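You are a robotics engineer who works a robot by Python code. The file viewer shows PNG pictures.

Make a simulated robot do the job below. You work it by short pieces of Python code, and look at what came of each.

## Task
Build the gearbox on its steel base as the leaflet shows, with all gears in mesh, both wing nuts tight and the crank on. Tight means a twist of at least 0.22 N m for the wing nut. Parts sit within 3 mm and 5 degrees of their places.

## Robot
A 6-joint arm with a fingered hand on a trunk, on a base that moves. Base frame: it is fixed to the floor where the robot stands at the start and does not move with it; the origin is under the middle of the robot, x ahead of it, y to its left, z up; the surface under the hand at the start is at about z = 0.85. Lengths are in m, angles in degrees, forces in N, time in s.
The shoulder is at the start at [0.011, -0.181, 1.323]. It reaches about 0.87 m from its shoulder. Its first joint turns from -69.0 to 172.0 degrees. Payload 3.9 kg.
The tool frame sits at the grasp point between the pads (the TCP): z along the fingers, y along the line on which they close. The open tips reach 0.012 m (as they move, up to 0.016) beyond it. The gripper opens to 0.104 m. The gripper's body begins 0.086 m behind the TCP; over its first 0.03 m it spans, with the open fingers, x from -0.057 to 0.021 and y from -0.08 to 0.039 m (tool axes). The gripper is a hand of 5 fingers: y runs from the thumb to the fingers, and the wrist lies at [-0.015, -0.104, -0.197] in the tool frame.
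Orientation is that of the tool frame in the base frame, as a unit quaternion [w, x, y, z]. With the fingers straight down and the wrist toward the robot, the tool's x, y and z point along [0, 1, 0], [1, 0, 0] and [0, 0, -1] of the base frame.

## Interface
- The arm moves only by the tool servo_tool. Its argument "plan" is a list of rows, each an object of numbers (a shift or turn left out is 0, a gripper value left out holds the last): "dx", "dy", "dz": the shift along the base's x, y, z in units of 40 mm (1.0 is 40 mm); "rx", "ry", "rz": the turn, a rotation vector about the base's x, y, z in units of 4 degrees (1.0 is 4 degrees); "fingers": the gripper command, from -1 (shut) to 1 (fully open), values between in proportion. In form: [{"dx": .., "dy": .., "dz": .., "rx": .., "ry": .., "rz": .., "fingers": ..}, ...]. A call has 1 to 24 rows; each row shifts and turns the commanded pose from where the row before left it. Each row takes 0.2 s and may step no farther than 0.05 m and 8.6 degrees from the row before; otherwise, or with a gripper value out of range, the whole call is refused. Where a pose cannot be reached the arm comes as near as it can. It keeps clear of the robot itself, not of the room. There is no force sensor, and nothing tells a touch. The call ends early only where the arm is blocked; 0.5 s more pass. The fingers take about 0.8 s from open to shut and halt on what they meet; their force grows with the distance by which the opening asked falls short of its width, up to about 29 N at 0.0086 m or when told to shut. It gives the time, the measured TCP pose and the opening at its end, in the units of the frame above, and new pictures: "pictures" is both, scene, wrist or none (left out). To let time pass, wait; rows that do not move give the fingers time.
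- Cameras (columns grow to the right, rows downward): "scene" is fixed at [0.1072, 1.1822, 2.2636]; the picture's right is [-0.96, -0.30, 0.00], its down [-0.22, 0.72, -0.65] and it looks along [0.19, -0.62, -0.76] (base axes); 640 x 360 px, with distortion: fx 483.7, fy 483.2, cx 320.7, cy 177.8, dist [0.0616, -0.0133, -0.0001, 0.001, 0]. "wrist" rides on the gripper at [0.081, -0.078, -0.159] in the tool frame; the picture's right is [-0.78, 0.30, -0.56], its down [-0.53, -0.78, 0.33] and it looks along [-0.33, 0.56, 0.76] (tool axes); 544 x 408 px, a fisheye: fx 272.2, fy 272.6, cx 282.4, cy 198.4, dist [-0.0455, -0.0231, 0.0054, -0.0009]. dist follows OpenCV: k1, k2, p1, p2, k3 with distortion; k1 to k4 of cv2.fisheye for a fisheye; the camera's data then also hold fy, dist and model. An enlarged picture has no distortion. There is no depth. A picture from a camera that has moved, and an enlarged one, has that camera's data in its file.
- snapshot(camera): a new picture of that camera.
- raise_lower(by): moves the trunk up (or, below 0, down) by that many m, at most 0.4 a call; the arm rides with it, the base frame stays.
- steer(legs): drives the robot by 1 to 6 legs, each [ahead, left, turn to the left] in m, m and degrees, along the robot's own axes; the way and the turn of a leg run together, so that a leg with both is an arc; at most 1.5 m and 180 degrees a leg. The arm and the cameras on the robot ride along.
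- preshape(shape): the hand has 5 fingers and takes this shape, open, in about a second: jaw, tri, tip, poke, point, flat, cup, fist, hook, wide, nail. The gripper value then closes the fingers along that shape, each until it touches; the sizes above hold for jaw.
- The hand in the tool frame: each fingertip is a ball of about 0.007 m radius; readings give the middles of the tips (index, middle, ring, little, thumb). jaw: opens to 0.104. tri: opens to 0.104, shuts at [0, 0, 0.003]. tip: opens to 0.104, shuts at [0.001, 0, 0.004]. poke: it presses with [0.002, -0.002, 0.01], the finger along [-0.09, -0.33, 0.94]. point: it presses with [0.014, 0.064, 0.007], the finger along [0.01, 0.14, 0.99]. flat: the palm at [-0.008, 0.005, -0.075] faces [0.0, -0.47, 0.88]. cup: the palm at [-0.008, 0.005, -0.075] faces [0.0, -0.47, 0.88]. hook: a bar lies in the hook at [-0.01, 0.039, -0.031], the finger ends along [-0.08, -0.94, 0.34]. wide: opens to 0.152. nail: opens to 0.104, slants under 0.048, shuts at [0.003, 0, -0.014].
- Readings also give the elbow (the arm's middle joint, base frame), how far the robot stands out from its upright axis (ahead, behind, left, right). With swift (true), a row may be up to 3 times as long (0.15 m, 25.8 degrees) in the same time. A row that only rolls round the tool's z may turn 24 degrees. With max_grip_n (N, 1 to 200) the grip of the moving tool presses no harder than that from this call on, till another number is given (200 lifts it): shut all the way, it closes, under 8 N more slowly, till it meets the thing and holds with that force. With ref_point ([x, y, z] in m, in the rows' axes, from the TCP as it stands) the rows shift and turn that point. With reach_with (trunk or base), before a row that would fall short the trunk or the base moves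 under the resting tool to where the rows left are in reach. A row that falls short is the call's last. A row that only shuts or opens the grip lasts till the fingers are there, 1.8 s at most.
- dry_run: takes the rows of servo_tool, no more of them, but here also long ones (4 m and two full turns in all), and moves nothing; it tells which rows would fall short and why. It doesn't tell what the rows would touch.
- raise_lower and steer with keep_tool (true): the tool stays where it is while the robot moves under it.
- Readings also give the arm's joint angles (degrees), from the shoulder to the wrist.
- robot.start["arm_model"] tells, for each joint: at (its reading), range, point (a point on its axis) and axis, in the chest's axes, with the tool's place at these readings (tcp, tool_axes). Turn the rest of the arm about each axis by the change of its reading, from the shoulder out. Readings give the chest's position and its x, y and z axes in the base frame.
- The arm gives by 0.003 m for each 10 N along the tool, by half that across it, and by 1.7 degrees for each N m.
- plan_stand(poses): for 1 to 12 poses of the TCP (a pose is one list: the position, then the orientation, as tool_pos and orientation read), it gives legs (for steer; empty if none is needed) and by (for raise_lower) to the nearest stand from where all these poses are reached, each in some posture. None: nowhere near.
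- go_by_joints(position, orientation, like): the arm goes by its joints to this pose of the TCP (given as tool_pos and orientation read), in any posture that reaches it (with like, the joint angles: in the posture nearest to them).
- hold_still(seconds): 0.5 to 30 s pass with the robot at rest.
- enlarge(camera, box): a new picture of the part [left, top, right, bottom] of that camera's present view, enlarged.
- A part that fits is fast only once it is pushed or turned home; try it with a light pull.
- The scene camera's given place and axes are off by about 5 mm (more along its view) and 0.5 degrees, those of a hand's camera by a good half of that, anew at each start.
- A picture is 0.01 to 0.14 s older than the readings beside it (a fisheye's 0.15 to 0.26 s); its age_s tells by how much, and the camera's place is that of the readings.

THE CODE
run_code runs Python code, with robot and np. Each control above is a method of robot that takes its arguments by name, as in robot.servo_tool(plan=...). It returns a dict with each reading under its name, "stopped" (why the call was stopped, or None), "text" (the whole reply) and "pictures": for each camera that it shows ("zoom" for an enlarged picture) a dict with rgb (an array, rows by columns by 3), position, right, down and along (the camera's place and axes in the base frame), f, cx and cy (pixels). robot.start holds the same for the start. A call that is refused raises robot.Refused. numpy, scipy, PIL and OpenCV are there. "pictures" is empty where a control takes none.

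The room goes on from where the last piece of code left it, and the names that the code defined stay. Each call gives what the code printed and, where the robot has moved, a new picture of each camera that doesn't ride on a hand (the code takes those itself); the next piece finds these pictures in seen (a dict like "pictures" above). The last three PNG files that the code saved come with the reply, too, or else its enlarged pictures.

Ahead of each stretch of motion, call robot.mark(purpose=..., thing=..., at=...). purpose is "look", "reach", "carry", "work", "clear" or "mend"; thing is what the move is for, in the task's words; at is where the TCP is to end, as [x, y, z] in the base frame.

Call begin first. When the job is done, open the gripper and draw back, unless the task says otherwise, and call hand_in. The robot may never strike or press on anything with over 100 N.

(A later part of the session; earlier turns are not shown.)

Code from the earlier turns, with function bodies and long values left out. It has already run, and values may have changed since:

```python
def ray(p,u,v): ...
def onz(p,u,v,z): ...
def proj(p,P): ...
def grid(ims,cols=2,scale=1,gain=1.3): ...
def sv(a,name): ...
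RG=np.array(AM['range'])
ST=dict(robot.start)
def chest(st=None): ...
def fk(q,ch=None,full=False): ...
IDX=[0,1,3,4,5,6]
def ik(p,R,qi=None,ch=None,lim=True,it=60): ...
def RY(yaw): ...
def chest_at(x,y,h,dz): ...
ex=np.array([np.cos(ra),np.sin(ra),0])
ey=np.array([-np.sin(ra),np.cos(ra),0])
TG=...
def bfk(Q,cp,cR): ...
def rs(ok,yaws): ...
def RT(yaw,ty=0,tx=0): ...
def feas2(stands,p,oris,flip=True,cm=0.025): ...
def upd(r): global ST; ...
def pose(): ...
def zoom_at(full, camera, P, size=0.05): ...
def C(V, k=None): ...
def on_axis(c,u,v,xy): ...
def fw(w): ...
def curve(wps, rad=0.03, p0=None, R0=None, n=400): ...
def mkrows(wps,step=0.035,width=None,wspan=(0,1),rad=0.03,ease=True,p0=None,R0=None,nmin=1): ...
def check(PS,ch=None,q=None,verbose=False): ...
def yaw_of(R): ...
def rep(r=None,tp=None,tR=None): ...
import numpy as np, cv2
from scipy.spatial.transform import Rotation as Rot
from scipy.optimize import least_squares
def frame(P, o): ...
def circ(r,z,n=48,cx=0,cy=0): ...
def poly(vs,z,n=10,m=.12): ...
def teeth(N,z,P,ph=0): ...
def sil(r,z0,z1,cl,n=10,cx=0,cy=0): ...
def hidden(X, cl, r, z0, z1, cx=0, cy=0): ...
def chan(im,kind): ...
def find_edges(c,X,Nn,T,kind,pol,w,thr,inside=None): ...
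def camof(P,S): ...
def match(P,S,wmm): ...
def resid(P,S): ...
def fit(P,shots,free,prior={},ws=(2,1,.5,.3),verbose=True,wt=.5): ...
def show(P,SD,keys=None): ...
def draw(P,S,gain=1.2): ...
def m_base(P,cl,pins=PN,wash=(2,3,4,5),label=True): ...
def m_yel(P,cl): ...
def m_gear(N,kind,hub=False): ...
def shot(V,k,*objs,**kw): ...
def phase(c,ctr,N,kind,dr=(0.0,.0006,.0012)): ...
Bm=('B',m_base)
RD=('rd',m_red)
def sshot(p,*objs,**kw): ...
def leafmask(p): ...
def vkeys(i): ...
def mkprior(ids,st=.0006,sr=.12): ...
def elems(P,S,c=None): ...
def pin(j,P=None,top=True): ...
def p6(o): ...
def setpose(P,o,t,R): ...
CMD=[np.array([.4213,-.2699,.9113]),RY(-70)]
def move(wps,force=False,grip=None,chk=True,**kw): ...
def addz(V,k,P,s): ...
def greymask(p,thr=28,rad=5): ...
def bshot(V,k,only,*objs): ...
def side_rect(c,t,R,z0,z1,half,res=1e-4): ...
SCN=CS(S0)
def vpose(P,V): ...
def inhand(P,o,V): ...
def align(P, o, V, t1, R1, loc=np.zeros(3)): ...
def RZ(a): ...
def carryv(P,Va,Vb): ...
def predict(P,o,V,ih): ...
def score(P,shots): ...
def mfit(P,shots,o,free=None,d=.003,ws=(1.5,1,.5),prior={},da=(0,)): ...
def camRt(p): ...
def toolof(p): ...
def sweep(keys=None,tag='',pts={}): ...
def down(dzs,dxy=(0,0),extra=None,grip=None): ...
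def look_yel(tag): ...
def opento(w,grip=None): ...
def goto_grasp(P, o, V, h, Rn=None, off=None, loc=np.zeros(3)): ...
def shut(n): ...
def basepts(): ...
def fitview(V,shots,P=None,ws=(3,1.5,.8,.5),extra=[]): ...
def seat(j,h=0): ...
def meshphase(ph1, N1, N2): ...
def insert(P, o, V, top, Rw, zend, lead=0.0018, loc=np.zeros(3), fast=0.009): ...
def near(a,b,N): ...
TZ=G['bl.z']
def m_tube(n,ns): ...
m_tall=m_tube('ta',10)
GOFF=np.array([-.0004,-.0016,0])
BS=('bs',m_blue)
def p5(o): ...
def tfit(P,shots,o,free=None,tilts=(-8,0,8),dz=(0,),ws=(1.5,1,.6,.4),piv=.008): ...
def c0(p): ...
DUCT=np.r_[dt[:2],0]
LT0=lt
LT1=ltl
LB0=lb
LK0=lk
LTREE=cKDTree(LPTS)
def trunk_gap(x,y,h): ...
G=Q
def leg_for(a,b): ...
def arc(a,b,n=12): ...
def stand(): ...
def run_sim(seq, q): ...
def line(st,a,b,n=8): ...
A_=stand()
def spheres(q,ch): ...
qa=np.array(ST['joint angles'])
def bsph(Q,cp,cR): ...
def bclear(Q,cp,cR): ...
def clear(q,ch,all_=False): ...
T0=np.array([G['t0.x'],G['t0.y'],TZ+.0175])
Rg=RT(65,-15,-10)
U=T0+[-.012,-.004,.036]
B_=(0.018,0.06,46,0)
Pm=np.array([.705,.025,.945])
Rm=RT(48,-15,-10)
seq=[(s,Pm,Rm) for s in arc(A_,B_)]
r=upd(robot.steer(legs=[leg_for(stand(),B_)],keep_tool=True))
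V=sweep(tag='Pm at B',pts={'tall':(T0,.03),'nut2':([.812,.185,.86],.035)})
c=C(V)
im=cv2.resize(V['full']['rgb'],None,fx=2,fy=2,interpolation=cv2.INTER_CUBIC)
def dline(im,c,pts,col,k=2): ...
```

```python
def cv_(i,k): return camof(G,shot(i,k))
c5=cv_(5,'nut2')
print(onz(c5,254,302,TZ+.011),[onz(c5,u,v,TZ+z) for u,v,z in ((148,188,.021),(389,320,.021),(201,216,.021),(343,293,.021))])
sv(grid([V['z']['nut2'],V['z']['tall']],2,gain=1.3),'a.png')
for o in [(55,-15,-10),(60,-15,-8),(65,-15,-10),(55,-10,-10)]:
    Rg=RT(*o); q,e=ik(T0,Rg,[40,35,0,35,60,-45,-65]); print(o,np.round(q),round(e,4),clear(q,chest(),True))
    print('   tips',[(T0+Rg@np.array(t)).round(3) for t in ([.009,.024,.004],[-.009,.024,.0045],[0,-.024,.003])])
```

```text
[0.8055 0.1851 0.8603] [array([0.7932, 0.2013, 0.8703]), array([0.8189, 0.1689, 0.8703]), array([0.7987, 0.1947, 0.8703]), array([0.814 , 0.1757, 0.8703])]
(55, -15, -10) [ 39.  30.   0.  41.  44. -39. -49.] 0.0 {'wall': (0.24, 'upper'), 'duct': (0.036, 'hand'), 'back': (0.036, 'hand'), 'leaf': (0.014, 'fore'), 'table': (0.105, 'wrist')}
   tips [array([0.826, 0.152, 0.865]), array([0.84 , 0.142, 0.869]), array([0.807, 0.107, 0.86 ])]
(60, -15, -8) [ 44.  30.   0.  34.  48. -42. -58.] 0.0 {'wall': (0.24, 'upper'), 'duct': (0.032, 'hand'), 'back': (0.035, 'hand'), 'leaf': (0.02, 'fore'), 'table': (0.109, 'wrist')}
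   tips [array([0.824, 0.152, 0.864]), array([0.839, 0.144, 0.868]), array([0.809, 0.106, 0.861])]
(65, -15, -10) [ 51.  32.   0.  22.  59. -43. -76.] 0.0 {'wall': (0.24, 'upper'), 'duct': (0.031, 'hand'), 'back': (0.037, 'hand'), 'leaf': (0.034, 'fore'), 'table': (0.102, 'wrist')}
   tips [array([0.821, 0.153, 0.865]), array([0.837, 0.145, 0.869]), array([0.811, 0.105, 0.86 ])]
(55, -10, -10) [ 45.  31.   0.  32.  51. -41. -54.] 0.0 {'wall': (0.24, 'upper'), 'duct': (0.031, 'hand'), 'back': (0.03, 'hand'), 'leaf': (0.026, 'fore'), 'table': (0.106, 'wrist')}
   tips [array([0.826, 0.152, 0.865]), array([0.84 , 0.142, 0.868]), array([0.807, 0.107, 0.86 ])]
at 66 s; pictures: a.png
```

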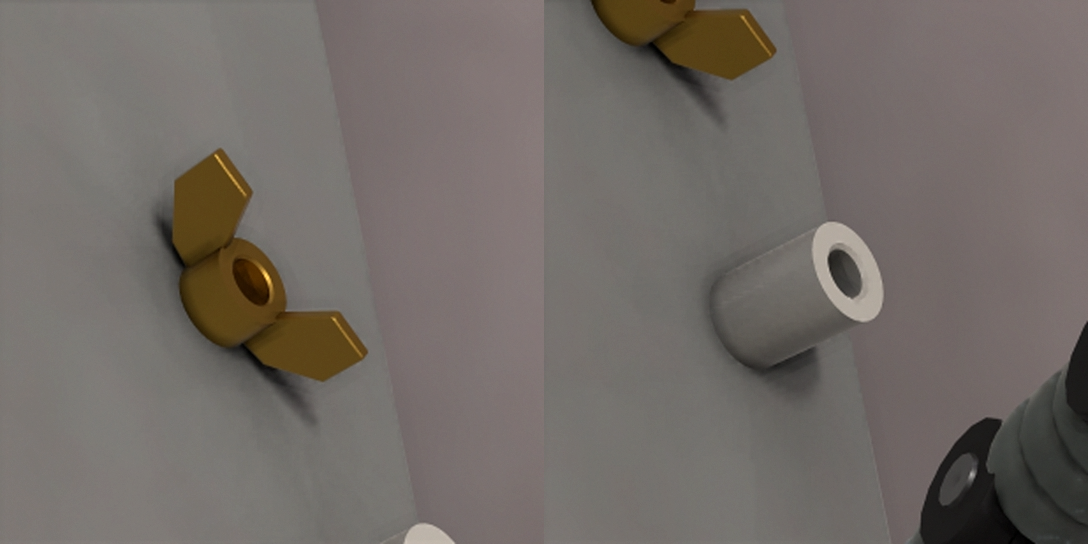

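```python
Rg=RT(60,-14,-8); CMD[0]=np.array([.7045,.0245,.9458])
U=T0+[-.006,-.003,.027]
r=move([([.765,.085,.912],RT(57,-15,-9)),(U,Rg)],width=.032,step=.03)
V=sweep(tag='over tall',pts={'a':(T0,.028),'nut2':([.806,.185,.86],.03)})
P=dict(G); S=shot(V,'a',('t0',m_tall))
for i in range(3): P['v%s.%d'%(V['id'],i)]=float((CMD[0]-V['pose'][0])[i])/2
P,SD=mfit(P,[S],'t0',free=['t0.x','t0.y','t0.z'],d=.0025,prior={'t0.z':(TZ,.0015)}); show(P,SD); print('in tool',inhand(P,'t0',V)[0]*1e3, 'height',vpose(P,V)[0][2]-P['t0.z'])
sv(grid([V['full'],draw(P,S,1)],2,gain=1.1),'a.png')
```

```text
check: err 0.0000 margin 43 maxstep 11 (0.013, 'leaf:cam') [ 38.  32.   0.  48.  46. -48. -49.]
t=68.0 p=[0.8134 0.1248 0.8936] yaw=61.34 z_axis=[ 0.28 -0.   -0.96] w=0.0333 err_mm=[ 0.4  0.9 -0.2] err_deg=[-0.14 -0.18  0.33]
score 70
t0.x=821.57(0.41) t0.y=125.83(0.09) t0.z=849.25(0.40)
in tool [ 4.8784 -0.8695 44.3308] height 0.043874033589129446
at 68 s; pictures: scene, a.png
```

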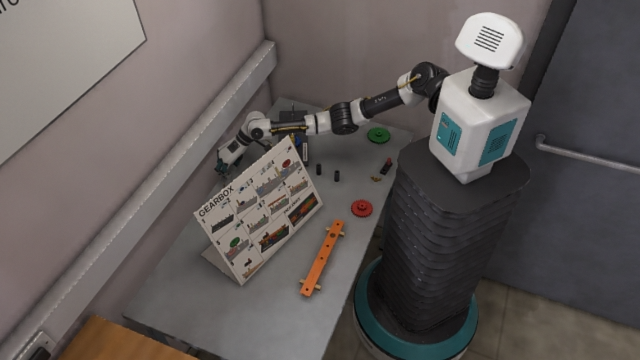

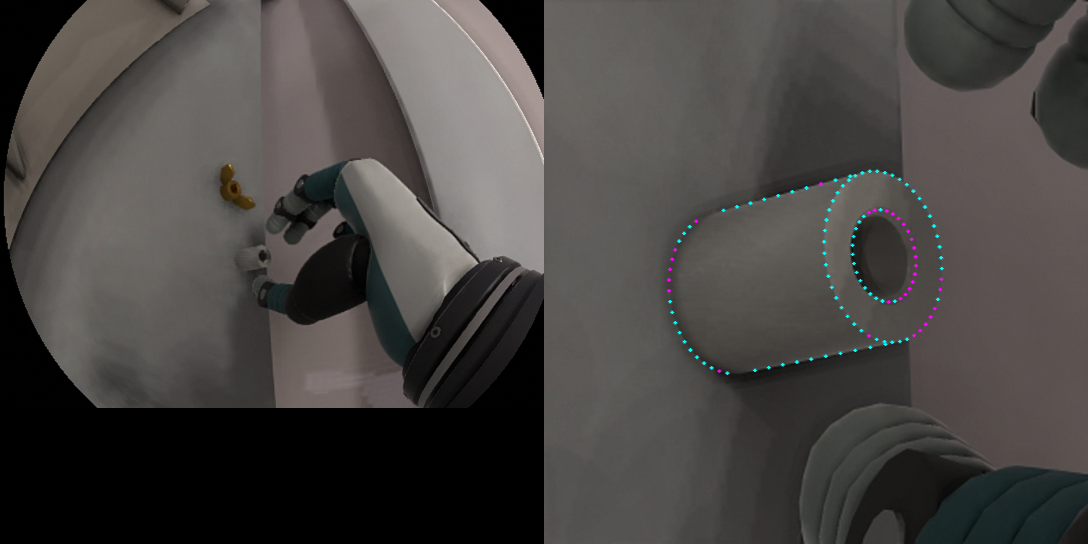

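```python
p1,R1=goto_grasp(P,'t0',V,.0035,loc=np.array([0,0,.014])); print(p1-CMD[0])
r=move([(p1+[0,0,.014],R1),(p1,R1)],step=.012)
r=shut(10)
V2=sweep(tag='grip tall',pts={'a':(T0,.028)})
carryv(P,V,V2); TH=('th',m_tall); setpose(P,'th',*frame(P,'t0'))
S=shot(V2,'a',TH); P,SD=mfit(P,[S],'th',free=p5('th'),d=.002); show(P,SD); IH=inhand(P,'th',V2); print(IH[0]*1e3,IH[1][:,2])
sv(draw(P,S,1.3),'a.png')
```

```text
[ 0.0073  0.0032 -0.0264]
check: err 0.0000 margin 29 maxstep 7 (0.017, 'duct:hand') [ 46.  30.   0.  31.  49. -42. -61.]
t=69.4 p=[0.8205 0.1283 0.8668] yaw=61.34 z_axis=[ 0.2818 -0.0005 -0.9595] w=0.0332 err_mm=[ 0.2  1.2 -0.6] err_deg=[-0.17 -0.29  0.33]
t=70.8 p=[0.8205 0.1281 0.8666] yaw=61.23 z_axis=[ 0.2818 -0.0008 -0.9595] w=0.0106
[[0.009, 0.0132, 0.0035], [-0.0091, 0.0049, 0.0041], [-0.0252, -0.0077, -0.0557], [-0.0364, -0.0074, -0.0617], [0.0, -0.0171, 0.0034]]
score 60
th.x=819.30(0.39) th.y=126.19(0.11) th.z=850.31(0.33) th.rx=0.41(0.27) th.ry=-0.19(0.36)
[ 4.2332 -4.3761 15.3683] [-0.2447  0.128  -0.9611]
at 71 s; pictures: scene, a.png
```

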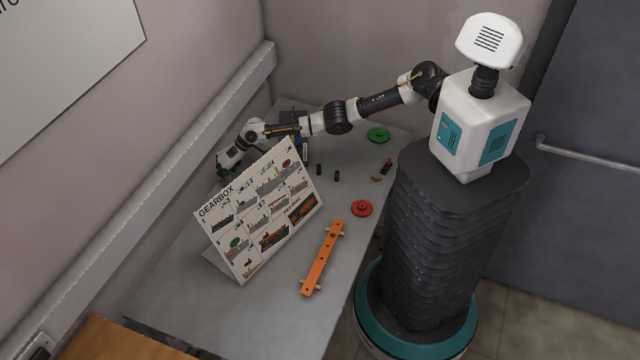

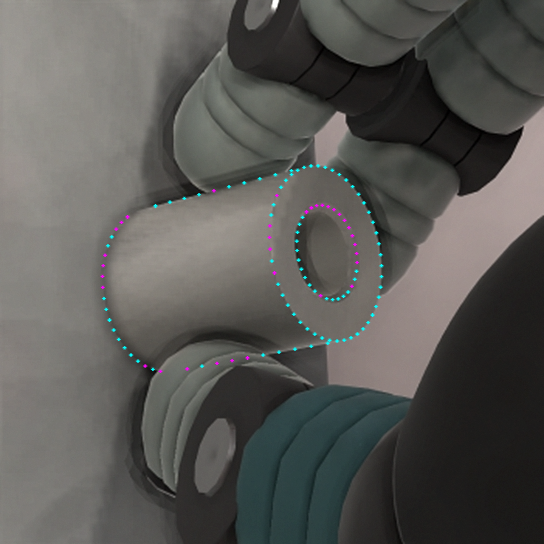

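```python
TG.update({'red':[.294,.124,.873],'green':[.32,-.267,.871],'greenhi':[.33,-.262,.91],'sl1':[.496,.003,.886],'sl2':[.42,.015,.886],'pin4':[.6587,-.162,.948],'pin4lo':[.6587,-.162,.90],'pin5':[.678,-.22,.946],'pin5lo':[.678,-.22,.905],'pin6':[.698,-.277,.975],'pin6lo':[.698,-.277,.90],'pin1':[.61,-.021,.975],'pin1lo':[.61,-.021,.9]})
st3=[(round(trunk_gap(0,y,h)-g_,3),y,h,dz) for g_ in (.02,.04) for y in (.18,.21,.24,.27,.3) for h in (0,4,8,12,16,20) for dz in (0,-.04,-.08)]
yw=np.arange(-100,121,10); F3={}
for k in ('red','green','greenhi','sl1','sl2','pin4','pin4lo','pin5','pin5lo','pin6','pin6lo','pin1','pin1lo'):
    F3[k]=feas2(st3,TG[k],[(y,) for y in yw],cm=.02)[0]
for k in ('pin4','pin5','pin6','pin1'): F3[k]&=F3.pop(k+'lo')
F3['green']&=F3.pop('greenhi')
F3['p5t']=feas2(st3,[.678,-.22,.94],[(y,-14,-8) for y in yw],cm=.02)[0]&feas2(st3,[.678,-.22,.88],[(y,-14,-8) for y in yw],cm=.02)[0]
sc=sum(F3[k].any(1)*3+np.minimum(F3[k].sum(1),4)*.3 for k in F3)
for i in np.argsort(-sc)[:12]: print(st3[i],'; '.join(k+rs(F3[k][i],yw) for k in F3))
```

```text
(0.054, 0.24, 16, 0) red 90..120; green; sl1 -40..120; sl2 -20..120; pin4 -100..60; pin5 -90..30; pin6 -70..0; pin1 0..100; p5t -70..50
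(0.052, 0.24, 20, 0) red 90..120; green; sl1 -40..120; sl2 -30..20 90..120; pin4 -100..60; pin5 -100..30; pin6 -70..0; pin1 0..100; p5t -70..50
(0.056, 0.24, 12, 0) red 80..110; green; sl1 -20..110; sl2 -10..120; pin4 -100..50; pin5 -90..30; pin6 -60..-10; pin1 0..90; p5t -60..40
(0.059, 0.27, 12, 0) red 80..120; green; sl1 -40..110; sl2 -30..120; pin4 -100..50; pin5 -80..20; pin6 -50..-20; pin1 0..90; p5t -60..40
(0.05, 0.21, 20, 0) red 90..120; green; sl1 -30..120; sl2 -10..40 70..120; pin4 -100..70; pin5 -100..40; pin6 -80..10; pin1 0..100; p5t -70..50
(0.03, 0.21, 20, 0) red 80..120; green; sl1 -40..120; sl2 -10..120; pin4 -100..60; pin5 -90..30; pin6 -70..0; pin1 0..100; p5t -60..50
(0.055, 0.27, 20, 0) red 90..120; green; sl1 -40..20 70..120; sl2 -60..0 100..120; pin4 -100..50; pin5 -90..30; pin6 -60..-10; pin1 0..100; p5t -70..40
(0.056, 0.27, 16, 0) red 80..120; green; sl1 -40..120; sl2 -40..20 80..120; pin4 -100..50; pin5 -90..20; pin6 -60..-20; pin1 0..100; p5t -60..40
(0.031, 0.21, 16, 0) red 80..110; green; sl1 -20..120; sl2 0..120; pin4 -100..50; pin5 -90..30; pin6 -60..0; pin1 0..100; p5t -60..50
(0.032, 0.24, 20, 0) red 80..120; green; sl1 -40..120; sl2 -40..30 80..120; pin4 -100..50; pin5 -90..30; pin6 -60..-10; pin1 0..100; p5t -60..40
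(0.034, 0.24, 16, 0) red 70..120; green; sl1 -40..120; sl2 -20..120; pin4 -100..50; pin5 -80..20; pin6 -50..-20; pin1 0..100; p5t -60..40
(0.063, 0.18, 0, 0) red; green -90..-70; sl1 60..90; sl2 60..90; pin4 -90..60; pin5 -80..30; pin6 -50..0; pin1 40..90; p5t -50..50
at 71 s; pictures: none, as the robot has not moved
```

```python
st3=[(round(trunk_gap(0,y,h)-g_,3),y,h,dz) for g_ in (.018,.04) for y in (.19,.22,.25,.28,.31) for h in (-8,-4,0,3,6) for dz in (0.025,0,-.04,-.08,-.12)]
yw=np.arange(-120,141,10); F3={}
for k in ('red','green','greenhi','sl1','sl2','pin4','pin4lo','pin5','pin5lo','pin6','pin6lo','pin1','pin1lo'):
    F3[k]=feas2(st3,TG[k],[(y,) for y in yw],cm=.015)[0]
for k in ('pin4','pin5','pin6','pin1'): F3[k]&=F3.pop(k+'lo')
F3['green']&=F3.pop('greenhi')
sc=sum(F3[k].any(1)*3+np.minimum(F3[k].sum(1),4)*.3 for k in F3)+5*F3['green'].any(1)
for i in np.argsort(-sc)[:14]: print(st3[i],'; '.join(k+rs(F3[k][i],yw) for k in F3))
```

```text
(0.062, 0.19, 3, 0.025) red; green -100..-70; sl1 40..100; sl2 40..100; pin4 -90..50; pin5 -80..30; pin6 -50..-10; pin1 30..100
(0.066, 0.19, 0, 0.025) red; green -100..-60; sl1 50..100; sl2 50..90; pin4 -90..50; pin5 -70..30; pin6 -40..-10; pin1 40..100
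(0.076, 0.31, 0, 0.025) red 50..110; green -120..-90; sl1 -20..100; sl2 -20..110; pin4 -80..20; pin5 -50..-20; pin6; pin1 0..80
(0.074, 0.28, 0, 0.025) red 60..100; green -120..-90; sl1 0..100; sl2 0..100; pin4 -80..30; pin5 -60..0; pin6; pin1 0..90
(0.082, 0.31, -4, 0) red 50..100; green -120..-90; sl1 -10..90; sl2 -10..100; pin4 -80..20; pin5 -50..-10; pin6; pin1 0..90
(0.074, 0.28, 0, 0) red 60..100; green -120..-100; sl1 -10..100; sl2 0..100; pin4 -90..30; pin5 -70..0; pin6; pin1 0..90
(0.066, 0.19, 0, 0) red; green -90..-70; sl1 50..90; sl2 50..90; pin4 -100..50; pin5 -80..30; pin6 -50..0; pin1 40..90
(0.07, 0.28, 3, 0.025) red 60..110; green -120..-100; sl1 -10..100; sl2 -10..110; pin4 -90..30; pin5 -60..0; pin6; pin1 0..90
(0.048, 0.28, 3, 0) red 60..100; green -120..-100; sl1 -10..100; sl2 -10..100; pin4 -80..30; pin5 -50..-10; pin6; pin1 0..90
(0.045, 0.28, 6, 0.025) red 60..110; green -120..-100; sl1 -20..110; sl2 -20..110; pin4 -80..20; pin5 -50..-10; pin6; pin1 0..80
(0.048, 0.28, 3, 0.025) red 60..100; green -120..-90; sl1 -10..100; sl2 -10..110; pin4 -70..20; pin5 -40..-20; pin6; pin1 0..80
(0.042, 0.25, 6, 0.025) red 80..100; green -120..-90; sl1 -10..110; sl2 0..110; pin4 -80..30; pin5 -60..0; pin6; pin1 0..90
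(0.052, 0.28, 0, 0) red 60..100; green -110..-90; sl1 0..100; sl2 0..100; pin4 -80..20; pin5 -50..-10; pin6; pin1 0..80
(0.059, 0.19, 6, 0.025) red; green -100..-90; sl1 30..100; sl2 30..110; pin4 -100..50; pin5 -80..30; pin6 -50..0; pin1 10..100
at 71 s; pictures: none, as the robot has not moved
```

```python
C_=(0.05,0.24,14,0); Rm=RT(48,-14,-8)
print(run_sim([(s,Pm,Rm) for s in arc(stand(),C_)],[-12,57,0,102,30,-40,14]))
robot.mark(purpose='carry',thing='tall spacer',at=[.678,-.22,.883])
r=move([(CMD[0]+[-.008,-.004,.024],RT(60,-14,-8)),([.765,.082,.91],RT(57,-14,-8)),(Pm,Rm)],step=.03,rad=.015)
V=sweep(tag='tall at Pm',pts={'a':(pose()[0]-[0,0,.003],.028)})
P=dict(G); predict(P,'th',V,IH); S=shot(V,'a',TH); P,SD=tfit(P,[S],'th',tilts=(-6,0,6),piv=.014); show(P,SD); IH=inhand(P,'th',V); print(IH[0]*1e3,IH[1][:,2],ST['fingertips'])
sv(draw(P,S,1.3),'a.png')
r=upd(robot.steer(legs=[leg_for(stand(),C_)],keep_tool=True)); print(r['stopped'],stand(),trunk_gap(*stand()[:3])); rep(r,*CMD)
```

```text
{'err': np.float64(0.0), 'marg': 44, 'clr': (0.039, 'leaf:wrist'), 'q6': 43, 'q4': 83, 'gap': 0.021, 'q': array([ 25.,  27.,   0.,  83.,  44., -66., -44.])}
check: err 0.0000 margin 29 maxstep 13 (0.016, 'leaf:cam') [-10.  57.   0. 100.  34. -43.  11.]
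t=73.9 p=[0.706  0.0259 0.9456] yaw=49.43 z_axis=[ 0.2781 -0.0585 -0.9588] w=0.0068 err_mm=[1.  0.9 0.6] err_deg=[-0.22 -0.39  0.43]
score 18 [43]
th.x=705.16(0.65) th.y=26.66(0.14) th.z=928.16(0.57) th.rx=4.14(0.40) th.ry=0.30(0.53)
[ 4.8151 -2.8749 16.4654] [-0.2976  0.0847 -0.9509] [[0.0088, 0.0123, 0.0048], [-0.0082, 0.003, 0.0023], [-0.0255, -0.0049, -0.0647], [-0.0374, -0.006, -0.0699], [0.0001, -0.0125, 0.0026]]
None (0.0523, 0.2378, 13.9, 0.0010000000000000009) 0.02244718688907857
t=79.0 p=[0.7069 0.0231 0.9444] yaw=48.85 z_axis=[ 0.2758 -0.0592 -0.9594] w=0.0072 err_mm=[ 1.9 -1.9 -0.6] err_deg=[-0.1  -0.29 -0.14]
at 79 s; pictures: scene, a.png
```

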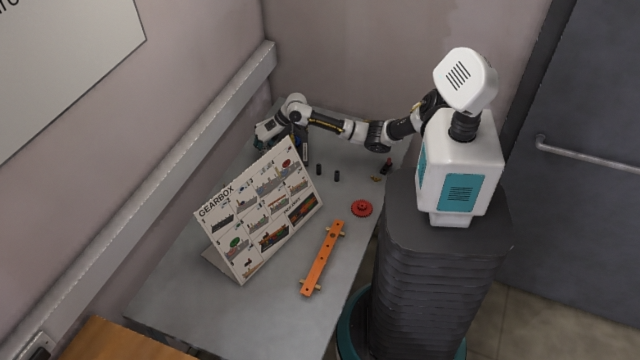

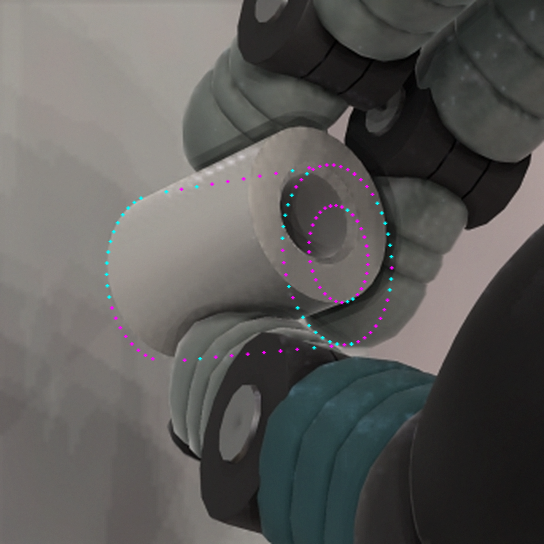

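```python
V=sweep(tag='tall at Pm 2',pts={'a':(pose()[0]-[0,0,.003],.028)})
P=dict(G); predict(P,'th',V,IH); S=shot(V,'a',TH)
t,R=frame(P,'th'); c=camof(P,S); top=t+R@[0,0,.0242]; uv=proj(c,top)[0]; print(uv)
def reinit(P,o,S,uvtop,uvbot,h):
    c=camof(P,S); t,R=frame(P,o); mid=t+R@[0,0,h/2]; o1,d1=ray(c,*uvtop); o2,d2=ray(c,*uvbot); D=np.linalg.norm(mid-o1)
    def f(x): a=o1+d1*x[0]; b=o2+d2*x[1]; return [np.linalg.norm(a-b)-h,(x[0]+x[1])/2-D]
    x=least_squares(f,[D-.008,D+.008]).x; a=o1+d1*x[0]; b=o2+d2*x[1]; ax=(a-b)/np.linalg.norm(a-b); v=np.cross([0,0,1.],ax)
    setpose(P,o,b,Rot.from_rotvec(v/np.linalg.norm(v)*np.arccos(ax[2])).as_matrix())
im0=S['p']['rgb']; sv(grid([im0],1),'b.png')
reinit(P,'th',S,(318,214),(167,276),.0242)
P,SD=tfit(P,[S],'th',tilts=(-4,0,4),piv=.014,ws=(2,1.2,.6,.4)); show(P,SD); IH=inhand(P,'th',V); print(IH[0]*1e3,IH[1][:,2],ST['fingertips'])
sv(draw(P,S,1.3),'b.png')
```

```text
[334.9946 253.5545]
score 72 [87]
th.x=703.42(0.36) th.y=24.25(0.09) th.z=929.38(0.33) th.rx=-5.68(0.26) th.ry=-7.74(0.28)
[ 5.2185 -3.426  14.4458] [-0.0795  0.1253 -0.9889] [[0.0088, 0.0117, 0.004], [-0.0096, 0.0021, 0.0012], [-0.0255, -0.0049, -0.0647], [-0.0374, -0.006, -0.0699], [0.0004, -0.0143, 0.0033]]
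at 79 s; pictures: b.png
```

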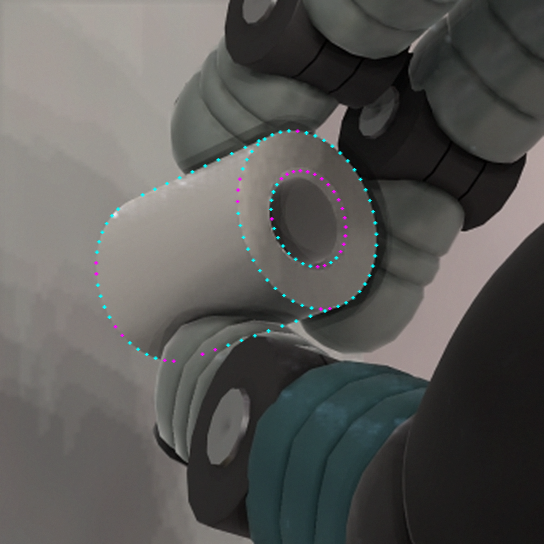

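```python
def level(IH,yaw):
    R=RY(yaw); ax=R@IH[1][:,2]; v=np.cross(ax,[0,0,1.]); s=np.linalg.norm(v)
    return Rot.from_rotvec(v/max(s,1e-12)*np.arcsin(s)).as_matrix()@R
CMD[0]=np.array([.706,.0245,.9448])
Rt=level(IH,12); DOFF=np.array([.0015,.0022,0]); tgt=pin(5)+[0,0,.006]-Rt@IH[0]-DOFF; print(tgt)
r=move([([.70,-.06,.985],RT(35,-9,-7)),([.685,-.185,.965],level(IH,15)),(tgt,Rt)],step=.03)
V=sweep(tag='tall over pin5',pts=dict(basepts(),a=(pose()[0]-[0,0,.003],.028),bl=(seat(3,.012),.04),w5=(seat(5,.01),.03)))
sv(grid([V['full']]+[V['z'][k] for k in ('a','bl','w4','w5','p6')],3,.7),'a.png')
```

```text
[ 0.6792 -0.2255  0.94  ]
check: err 0.0000 margin 48 maxstep 5 (0.04, 'leaf:wrist') [ 16.  51.   0.  71.  56. -50. -17.]
t=82.3 p=[ 0.6793 -0.2257  0.9413] yaw=11.96 z_axis=[ 0.1447 -0.0557 -0.9879] w=0.006 err_mm=[ 0.1 -0.2  1.3] err_deg=[-0.22 -0.32 -0.04]
at 82 s; pictures: scene, a.png
```

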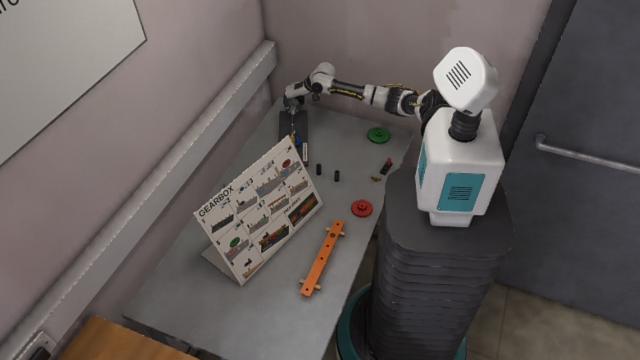

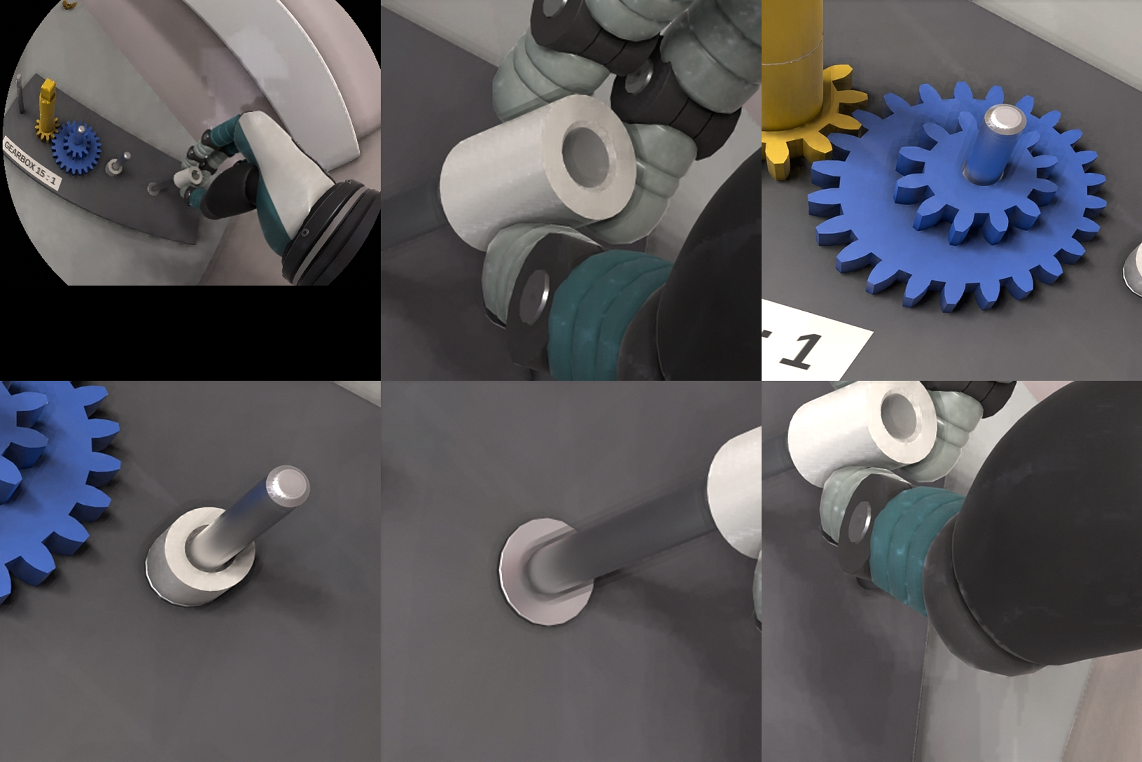

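```python
P=fitview(V,[bshot(V,'label',['label']),bshot(V,'w4',['t4']),bshot(V,'w5',['w5','p5'])],ws=(4,2.5,1.5,.8,.5))
setpose(P,'bs',seat(3),RZ(np.radians(22.9))); S1=shot(V,'bl',BS); P,SD=mfit(P,[S1],'bs',d=.0005); show(P,SD); print('blue off',(frame(P,'bs')[0]-seat(3))*1e3)
predict(P,'th',V,IH); S2=shot(V,'a',TH); s=zoom_at(SCN,'scene',pin(5)+[0,0,.01],.045); S3=sshot(s,TH)
P,SD=tfit(P,[S2],'th',tilts=(-3,0,3),piv=.014); show(P,SD); print('offset',(frame(P,'th')[0]-pin(5))*1e3,'inhand',inhand(P,'th',V)[0]*1e3)
P,SD=fit(P,[S2,S3],p5('th'),ws=(1,.6,.4)); show(P,SD); print('offset',(frame(P,'th')[0]-pin(5))*1e3)
im=draw(P,sshot(s,TH,Bm),1.3)
sv(grid([draw(P,S2,1),cv2.resize(im[60:330,190:450],None,fx=2,fy=2,interpolation=cv2.INTER_CUBIC)],2,gain=1),'a.png')
```

```text
fit: 56/0.13 9/2.48 48/0.28
v23.0=1.13(0.23) v23.1=-1.08(0.16) v23.2=-2.05(0.38) v23.3=-0.03(0.09) v23.4=-0.02(0.12) v23.5=-0.02(0.09)
true-cmd [ 1.0626  0.4457 -1.1246]
score 291
bs.x=641.10(0.14) bs.y=-112.24(0.09) bs.z=864.03(0.32) bs.a=23.01(0.07) bs.rx=0.03(0.23) bs.ry=0.05(0.22)
blue off [-0.2947 -0.3211 -0.6295]
score 76 [100]
th.x=678.08(0.27) th.y=-221.44(0.17) th.z=923.50(0.37) th.rx=0.86(0.27) th.ry=-0.77(0.28)
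offset [-0.2907 -1.7466  4.6068] inhand [ 5.2801 -3.3405 14.7036]
fit: 89/0.17 72/0.14
th.x=678.04(0.14) th.y=-221.42(0.11) th.z=923.56(0.17) th.rx=0.82(0.26) th.ry=-0.79(0.25)
offset [-0.3377 -1.7294  4.6692]
at 82 s; pictures: a.png
```

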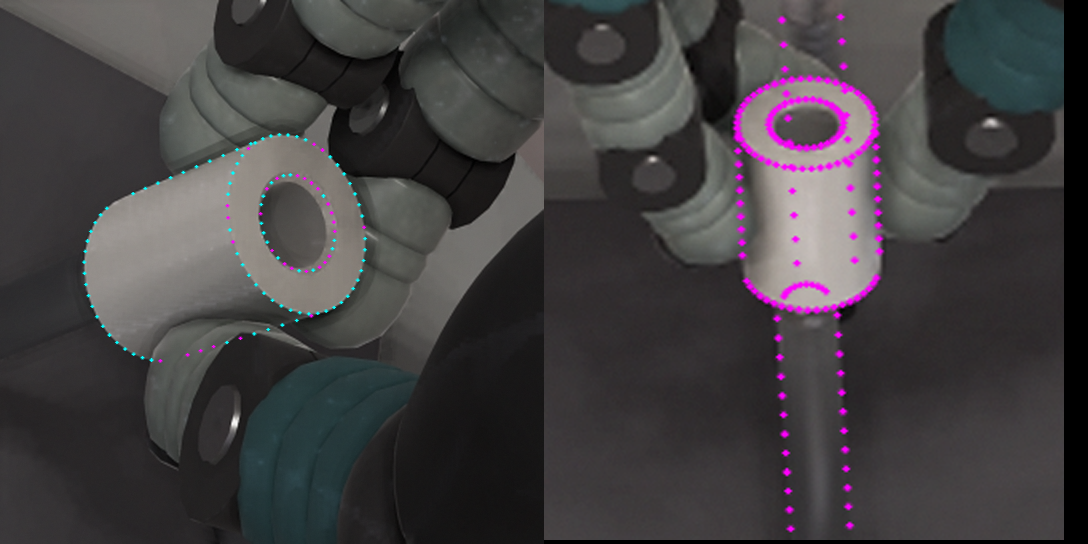

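```python
IH=inhand(P,'th',V); DOFF=vpose(P,V)[0]-CMD[0]; PB=P; G['bs.a']=P['bs.a']
r=insert(P,'th',V,pin(5),RZ(P['th.a']),seat(5)[2]+.002)
V=sweep(tag='tall down',pts=dict(a=(pose()[0]-[0,0,.0],.035)))
sv(grid([V['full'],V['z']['a']],2,gain=1.1),'a.png')
```

```text
t=85.3 p=[ 0.6803 -0.2238  0.8848] yaw=12.05 z_axis=[ 0.1323 -0.0711 -0.9886] w=0.0057 err_mm=[ 0.5 -0.2  1.7] err_deg=[-0.3  -0.4  -0.03]
at 85 s; pictures: scene, a.png
```

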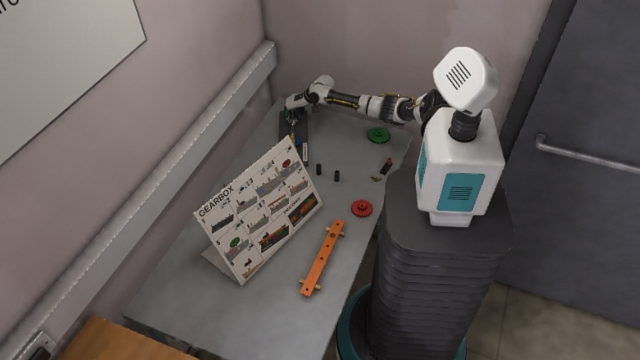

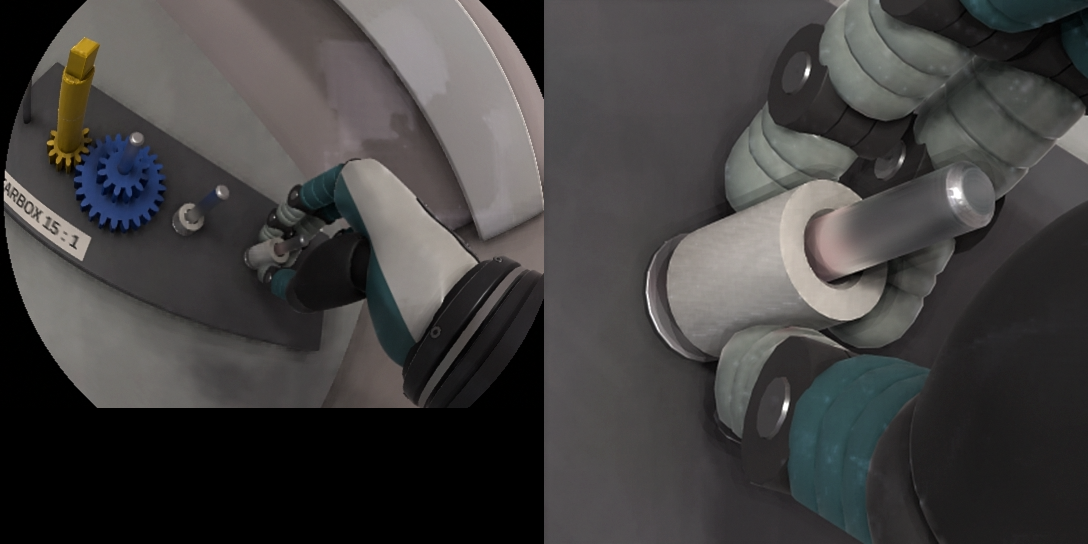

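```python
def dry(wps,**kw):
    rows,PS=mkrows(wps,p0=CMD[0],R0=CMD[1],**kw); check(PS); print(len(rows),robot.dry_run(plan=rows[:24])['text'])
rd=frame(G,'rd')[0]; Rp=RY(86); g=np.r_[rd[:2],TZ+.023]-Rp@GOFF-[-.002,.002,0]
wps=[(CMD[0]+[-.002,0,.065],RT(12,-3,-4)),([.52,-.12,.97],RY(45)),([.34,.06,.945],RY(82)),(g+[0,0,.024],Rp)]
dry(wps,rad=.025)
robot.mark(purpose='clear',thing='tall spacer',at=[.678,-.223,.95])
r=opento(.032); rep(r)
robot.mark(purpose='reach',thing='red gear',at=[float(x) for x in g])
r=move(wps,width=.056,wspan=(.25,.8),rad=.025)
V=sweep(tag='over red',pts={'a':(rd+[0,0,.012],.05)})
DOFF=np.array([-.002,.002,0]); S=shot(V,'a',RD); P=fitview(V,[S],ws=(4,2.5,1.5,.8,.5))
print('in tool',inhand(P,'rd',V)[0]*1e3)
sv(grid([V['full'],draw(P,S,1)],2,gain=1.1),'a.png')
```

```text
check: err 0.0813 margin 0 maxstep 69 (0.034, 'wall:elbow') [-66. 114.   0. 127. -43.  -7.  87.]
20 would fall short: row 7, 8, 9, 10, 11, 12, 13, 14, 15, 16, 17 (row 7: the arm can't take that pose from this posture; short by 0.012 m and 2.0 degrees; another posture of the arm reaches the last pose; with reach_with the robot looks for a place from which the rows are in reach)
fingertips at the last pose, as now bent (base frame): [[0.287, 0.135, 0.893], [0.305, 0.125, 0.894], [0.32, 0.115, 0.962], [0.332, 0.113, 0.967], [0.295, 0.109, 0.894]]
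t=86.9 p=[ 0.6802 -0.2241  0.8845] yaw=12.05 z_axis=[ 0.1336 -0.0696 -0.9886] w=0.0322
check: err 0.0811 margin 0 maxstep 69 (0.034, 'wall:elbow') [-66. 112.   0. 130. -28.  -9.  69.]
Traceback (most recent call last):
  File "code70", line 10, in <module>
    r=move(wps,width=.056,wspan=(.25,.8),rad=.025)
  File "code28", line 19, in move
    if chk and not check(PS) and not force: raise Exception('path check failed')
                                            ^^^^^^^^^^^^^^^^^^^^^^^^^^^^^^^^^^^^
Exception: path check failed
at 87 s; pictures: scene
```

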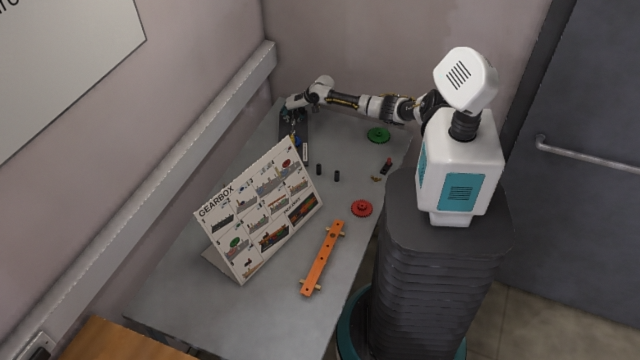

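```python
qa=np.array(ST['joint angles']); qs,e=ik(CMD[0]+[-.002,0,.065],RT(12,-3,-4),qa); qe,e=ik(g+[0,0,.024],Rp,[-30,20,0,130,30,-80,-80]); print(np.round(qs),np.round(qe),e,clear(qe,chest(),True))
for t in np.linspace(0,1,6):
    p,R=fk(qs+(qe-qs)*t); print(p,round(yaw_of(R)),R[:,2])
wps=[(CMD[0]+[-.002,0,.065],RT(12,-3,-4)),([.585,-.115,.965],RY(20)),([.46,.03,.955],RY(48)),([.335,.105,.925],RY(76)),(g+[0,0,.024],Rp)]
dry(wps,rad=.03)
```

```text
[ 20.  51.   0.  70.  55. -56. -17.] [-30.  25.   0. 143.  51. -84. -48.] 1.1138903716915083e-07 {'wall': (0.172, 'elbow'), 'duct': (0.486, 'wrist'), 'back': (0.529, 'wrist'), 'leaf': (0.122, 'hand'), 'table': (0.157, 'wrist')}
[ 0.6778 -0.2236  0.9481] 12 [ 0.0791 -0.0366 -0.9962]
[ 0.626  -0.1275  0.8965] 30 [ 0.0061 -0.0757 -0.9971]
[ 0.5522 -0.0422  0.8623] 46 [-0.0309 -0.0956 -0.995 ]
[0.4664 0.0289 0.8508] 62 [-0.0395 -0.0891 -0.9953]
[0.3783 0.0842 0.8629] 75 [-0.0274 -0.0553 -0.9981]
[0.2961 0.1232 0.8963] 86 [-0. -0. -1.]
check: err 0.0100 margin 0 maxstep 11 (0.035, 'wall:elbow') [-30.  25.   0. 143.  51. -84. -48.]
20 would fall short: row 10, 11, 12, 13, 14, 15, 16, 17, 18 (row 10: the arm can't take that pose from this posture; short by 0.033 m and 5.0 degrees; another posture of the arm reaches the last pose; with reach_with the robot looks for a place from which the rows are in reach)
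fingertips at the last pose, as now bent (base frame): [[0.289, 0.146, 0.893], [0.307, 0.145, 0.893], [0.32, 0.114, 0.954], [0.332, 0.113, 0.96], [0.294, 0.099, 0.894]]
at 87 s; pictures: scene
```

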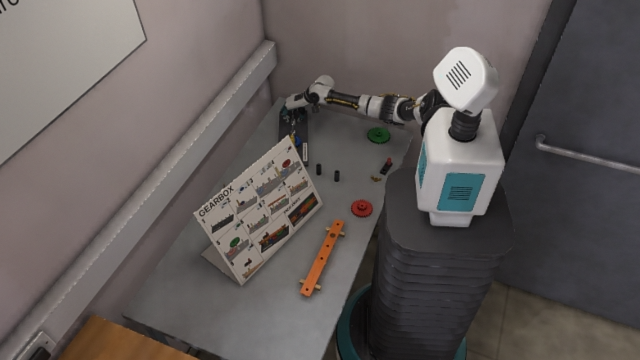

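```python
rows,PS=mkrows(wps,p0=CMD[0],R0=CMD[1],rad=.03); check(PS[6:],q=[0,60,0,100,60,-50,-10],verbose=True)
for yaw in (84,95,105,114):
    for dz in (0,.024,.06):
        q,e=ik(g+[0,0,dz],RY(yaw),[-30,20,0,130,30,-80,-80]); print(yaw,dz,np.round(q),round(e,4))
```

```text
[ 0.611  -0.1454  0.9603] [ -2.  61.   0.  97.  58. -53.   3.] 0.0 (0.078, 'wall:elbow')
[ 0.5894 -0.1202  0.9634] [ -9.  65.   0. 104.  59. -50.   9.] 0.0 (0.063, 'wall:elbow')
[ 0.5677 -0.0949  0.9636] [-15.  70.   0. 110.  59. -46.  12.] 0.0 (0.05, 'wall:elbow')
[ 0.5459 -0.0697  0.9619] [-23.  76.   0. 115.  58. -39.  16.] 0.0 (0.04, 'wall:elbow')
[ 0.5241 -0.0444  0.9601] [-32.  84.   0. 119.  54. -30.  23.] 0.0042 (0.036, 'wall:elbow')
[ 0.5024 -0.0191  0.9584] [-31.  82.   0. 124.  52. -33.  20.] 0.0083 (0.035, 'wall:elbow')
[0.4806 0.0061 0.9566] [-34.  82.   0. 128.  49. -32.  20.] 0.0012 (0.034, 'wall:elbow')
[0.4572 0.0292 0.9536] [-41.  88.   0. 130.  41. -26.  26.] 0.0 (0.036, 'wall:elbow')
[0.4304 0.0477 0.9479] [-45.  90.   0. 133.  36. -23.  27.] 0.0 (0.038, 'wall:elbow')
[0.4024 0.0646 0.9412] [-51.  93.   0. 134.  28. -20.  31.] 0.0 (0.042, 'wall:elbow')
[0.3743 0.0814 0.9344] [-58.  98.   0. 134.  12. -15.  42.] 0.0 (0.052, 'wall:elbow')
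[0.3464 0.098  0.9273] [-63. 106.   0. 128. -29.  -8.  82.] 0.0002 (0.076, 'wall:elbow')
[0.32   0.112  0.9138] [-66. 111.   0. 127. -41.  -7.  89.] 0.0201 (0.09, 'wall:elbow')
[0.3037 0.1197 0.9018] [-66. 113.   0. 127. -44.  -7.  89.] 0.043 (0.098, 'wall:elbow')
[0.2961 0.1232 0.8963] [-66. 114.   0. 127. -45.  -7.  89.] 0.0548 (0.102, 'wall:elbow')
check: err 0.0548 margin 0 maxstep 42 (0.034, 'wall:elbow') [-66. 114.   0. 127. -45.  -7.  89.]
84 0 [-31.  21.   0. 140.  48. -83. -51.] 0.0
84 0.024 [-31.  25.   0. 144.  49. -83. -46.] 0.0
84 0.06 [-31.  34.   0. 144.  53. -81. -37.] 0.0424
95 0 [-27.  22.   0. 138.  53. -90. -59.] 0.0
95 0.024 [-27.  26.   0. 142.  56. -90. -54.] 0.0
95 0.06 [-27.  35.   0. 144.  61. -87. -46.] 0.0238
105 0 [-23.  21.   0. 136.  56. -97. -67.] 0.0
105 0.024 [-23.  25.   0. 140.  59. -97. -62.] 0.0
105 0.06 [-22.  32.   0. 144.  65. -95. -53.] 0.0072
114 0 [ -19.   18.    0.  134.   57. -105.  -74.] 0.0
114 0.024 [ -19.   22.    0.  138.   61. -106.  -68.] 0.0
114 0.06 [ -18.   29.    0.  143.   68. -104.  -60.] 0.0
at 87 s; pictures: none, as the robot has not moved
```

```python
def smin(Q,cp,cR):
    p,R,pts,axs=bfk(Q,cp,cR)
    J=np.concatenate([np.cross(axs[:,IDX],p[:,None]-pts[:,IDX]),0.25*axs[:,IDX]],2)
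    return np.linalg.svd(J,compute_uv=False)[:,-1]*np.sign(np.linalg.det(J))
OBST=[((.496,.003),.01,.897),((.42,.015),.01,.897),((.627,-.069),.009,.953),((.61,-.021),.004,.932),((.698,-.277),.004,.932),((.641,-.112),.004,.92),((.659,-.162),.004,.92),((.678,-.22),.004,.92),((.25,-.12),.008,.89)]
def jplan(qs,qe,ch,rad=.045,drop=.025,n=9,wt=1.,zmin=.875,cm=.025,qvia=None):
    # smooth joint path; the hand's load is a disc of radius rad, drop under the TCP
    cp=np.tile(ch[0],(4*n+1,1));cR=np.tile(ch[1],(4*n+1,1,1)); sg=np.sign(smin(qs[None],cp[:1],cR[:1]))[0]
    from scipy.interpolate import CubicSpline
    tk=np.linspace(0,1,n+1); td=np.linspace(0,1,4*n+1); Bs=CubicSpline(tk,np.eye(n+1),bc_type='natural')(td); env=np.minimum(1,np.minimum(td,1-td)*8)
    def QQ(x):
        K=np.zeros((n+1,7)); K[0]=qs;K[-1]=qe;K[1:-1,IDX]=x.reshape(-1,6); return Bs@K
    def f(x):
        Q=QQ(x); p,R,_,_=bfk(Q,cp,cR); r=[np.diff(Q[:,IDX],axis=0).ravel()*.04,np.diff(Q[:,IDX],2,axis=0).ravel()*.25,np.diff(p,axis=0).ravel()*25,(R[:,:2,2]*wt*4).ravel()]
        low=p[:,2]-drop-rad*np.hypot(R[:,0,2],R[:,1,2])
        r.append(np.maximum(zmin-low,0)*150*env)
        for (x_,y_),ro,zt in OBST: r.append(np.maximum(np.minimum(rad+ro+.02-np.hypot(p[:,0]-x_,p[:,1]-y_),zt+.014-low),0)*300*env)
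        r.append(np.maximum(cm-bclear(Q,cp,cR),0)*150*env); r.append(np.maximum(rad+.025-LTREE.query(p-[0,0,drop])[0],0)*200*env)
        r.append((np.maximum(5-np.minimum(Q-RG[:,0],RG[:,1]-Q)[:,IDX],0)*.5*env[:,None]).ravel()); r.append(np.maximum(.035-sg*smin(Q,cp,cR),0)*150*env)
        return np.concatenate(r)
    K0=qs+(qe-qs)*tk[:,None] if qvia is None else np.array([np.interp(tk,[0,.5,1],[a,b,c]) for a,b,c in zip(qs,qvia,qe)]).T
    s=least_squares(f,K0[1:-1][:,IDX].ravel(),max_nfev=60); Q=QQ(s.x); p,R,_,_=bfk(Q,cp,cR)
    print('plan: cost %.1f tilt %.0f smin %.3f clear %.3f marg %.0f'%(s.cost,np.degrees(np.arccos(-R[:,2,2].max())),(sg*smin(Q,cp,cR)).min(),bclear(Q,cp,cR).min(),np.minimum(Q-RG[:,0],RG[:,1]-Q)[:,IDX].min()))
    return [(p[i],R[i]) for i in range(0,len(Q),4)],Q[::4]
for st in (stand(),(.01,.24,12,0),(.01,.27,12,0)):
  ch=chest_at(*st)
  for yaw in (86,112):
    qs,e1=ik(CMD[0]+[-.002,0,.065],RT(12,-3,-4),qa,ch); qe,e2=ik(g+[0,0,.024],RY(yaw),[-30,20,0,130,30,-80,-80],ch)
    print(st,yaw,np.round(qs),round(e1,4),np.round(qe),round(e2,4)); W_,Q_=jplan(qs,qe,ch)
```

```text
(0.0523, 0.2377, 13.9, 0.0010000000000000009) 86 [ 20.  50.   0.  69.  55. -55. -17.] 0.0 [-31.  25.   0. 143.  51. -84. -48.] 0.0
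plan: cost 123.6 tilt 15 smin 0.039 clear -0.002 marg -0
(0.0523, 0.2377, 13.9, 0.0010000000000000009) 112 [ 20.  50.   0.  69.  55. -55. -17.] 0.0 [ -20.   23.    0.  138.   61. -103.  -67.] 0.0
plan: cost 3.7 tilt 5 smin 0.049 clear 0.035 marg 6
(0.01, 0.24, 12, 0) 86 [ 41.  40.   0.  47.  47. -58. -32.] 0.0 [-20.  22.   0. 136.  53. -91. -50.] 0.0
plan: cost 37.1 tilt 12 smin 0.046 clear 0.017 marg 8
(0.01, 0.24, 12, 0) 112 [ 41.  40.   0.  47.  47. -58. -32.] 0.0 [ -10.   19.    0.  130.   61. -110.  -70.] 0.0
plan: cost 37.7 tilt 12 smin 0.046 clear 0.018 marg 5
(0.01, 0.27, 12, 0) 86 [ 51.  41.   0.  31.  49. -56. -43.] 0.0 [-24.  37.   0. 136.  62. -78. -47.] 0.0
plan: cost 4.2 tilt 5 smin 0.019 clear 0.032 marg 5
(0.01, 0.27, 12, 0) 112 [ 51.  41.   0.  31.  49. -56. -43.] 0.0 [ -13.   31.    0.  130.   69. -101.  -69.] 0.0
plan: cost 9.9 tilt 5 smin 0.019 clear 0.017 marg 14
at 87 s; pictures: none, as the robot has not moved
```

```python
Rp=RY(113); g=np.r_[rd[:2],TZ+.023]-Rp@GOFF-[-.002,.002,0]; ch=chest()
qs,e1=ik(CMD[0]+[-.002,0,.06],RT(12,-3,-4),qa,ch); qe,e2=ik(g+[0,0,.024],Rp,[-20,20,0,130,60,-100,-70],ch)
W_,Q_=jplan(qs,qe,ch); print(np.array([np.r_[p,yaw_of(R)] for p,R in W_]))
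rows,PS=mkrows(W_,p0=CMD[0],R0=CMD[1],step=.038); ok=check(PS); d=robot.dry_run(plan=rows[:24]); print(len(rows),d['text'])
if ok and 'would fall short' not in d['text'] and len(rows)<=24:
    r=move(W_,width=.056,wspan=(.25,.8),step=.038)
    V=sweep(tag='over red',pts={'a':(rd+[0,0,.012],.05)})
    DOFF=np.array([-.002,.002,0]); S=shot(V,'a',RD); P=fitview(V,[S],ws=(4,2.5,1.5,.8,.5))
    print('in tool',inhand(P,'rd',V)[0]*1e3)
    sv(grid([V['full'],draw(P,S,1)],2,gain=1.1),'a.png')
```

```text
plan: cost 3.8 tilt 5 smin 0.038 clear 0.053 marg 6
[[  0.6778  -0.2236   0.9431  12.1048]
 [  0.6355  -0.1819   0.9829  26.2297]
 [  0.5913  -0.1414   0.9699  39.5449]
 [  0.5548  -0.0949   0.9613  52.178 ]
 [  0.5172  -0.046    0.9546  64.1513]
 [  0.4757  -0.0031   0.9493  75.8381]
 [  0.4316   0.0352   0.9445  87.3298]
 [  0.3864   0.0689   0.936   98.2187]
 [  0.3403   0.0964   0.9149 106.8503]
 [  0.2954   0.1229   0.8963 113.    ]]
check: err 0.0000 margin 6 maxstep 10 (0.052, 'wall:elbow') [ -20.   22.    0.  138.   61. -104.  -68.]
19 every row is in reach
fingertips at the last pose, as now bent (base frame): [[0.278, 0.14, 0.893], [0.295, 0.147, 0.893], [0.321, 0.125, 0.954], [0.332, 0.13, 0.96], [0.305, 0.1, 0.894]]
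check: err 0.0000 margin 6 maxstep 10 (0.052, 'wall:elbow') [ -20.   22.    0.  138.   61. -104.  -68.]
t=91.8 p=[0.2953 0.1241 0.8963] yaw=112.84 z_axis=[ 0.0067  0.0075 -0.9999] w=0.0548 err_mm=[-0.1  1.2  0. ] err_deg=[ 0.43 -0.38 -0.16]
fit: 242/0.13
v25.0=-5.26(0.11) v25.1=1.77(0.16) v25.2=1.66(0.31) v25.3=0.00(0.12) v25.4=-0.02(0.12) v25.5=0.07(0.06)
true-cmd [-5.666   1.4512  2.3794]
in tool [-3.4974 -2.8366 48.9975]
at 92 s; pictures: scene, a.png
```

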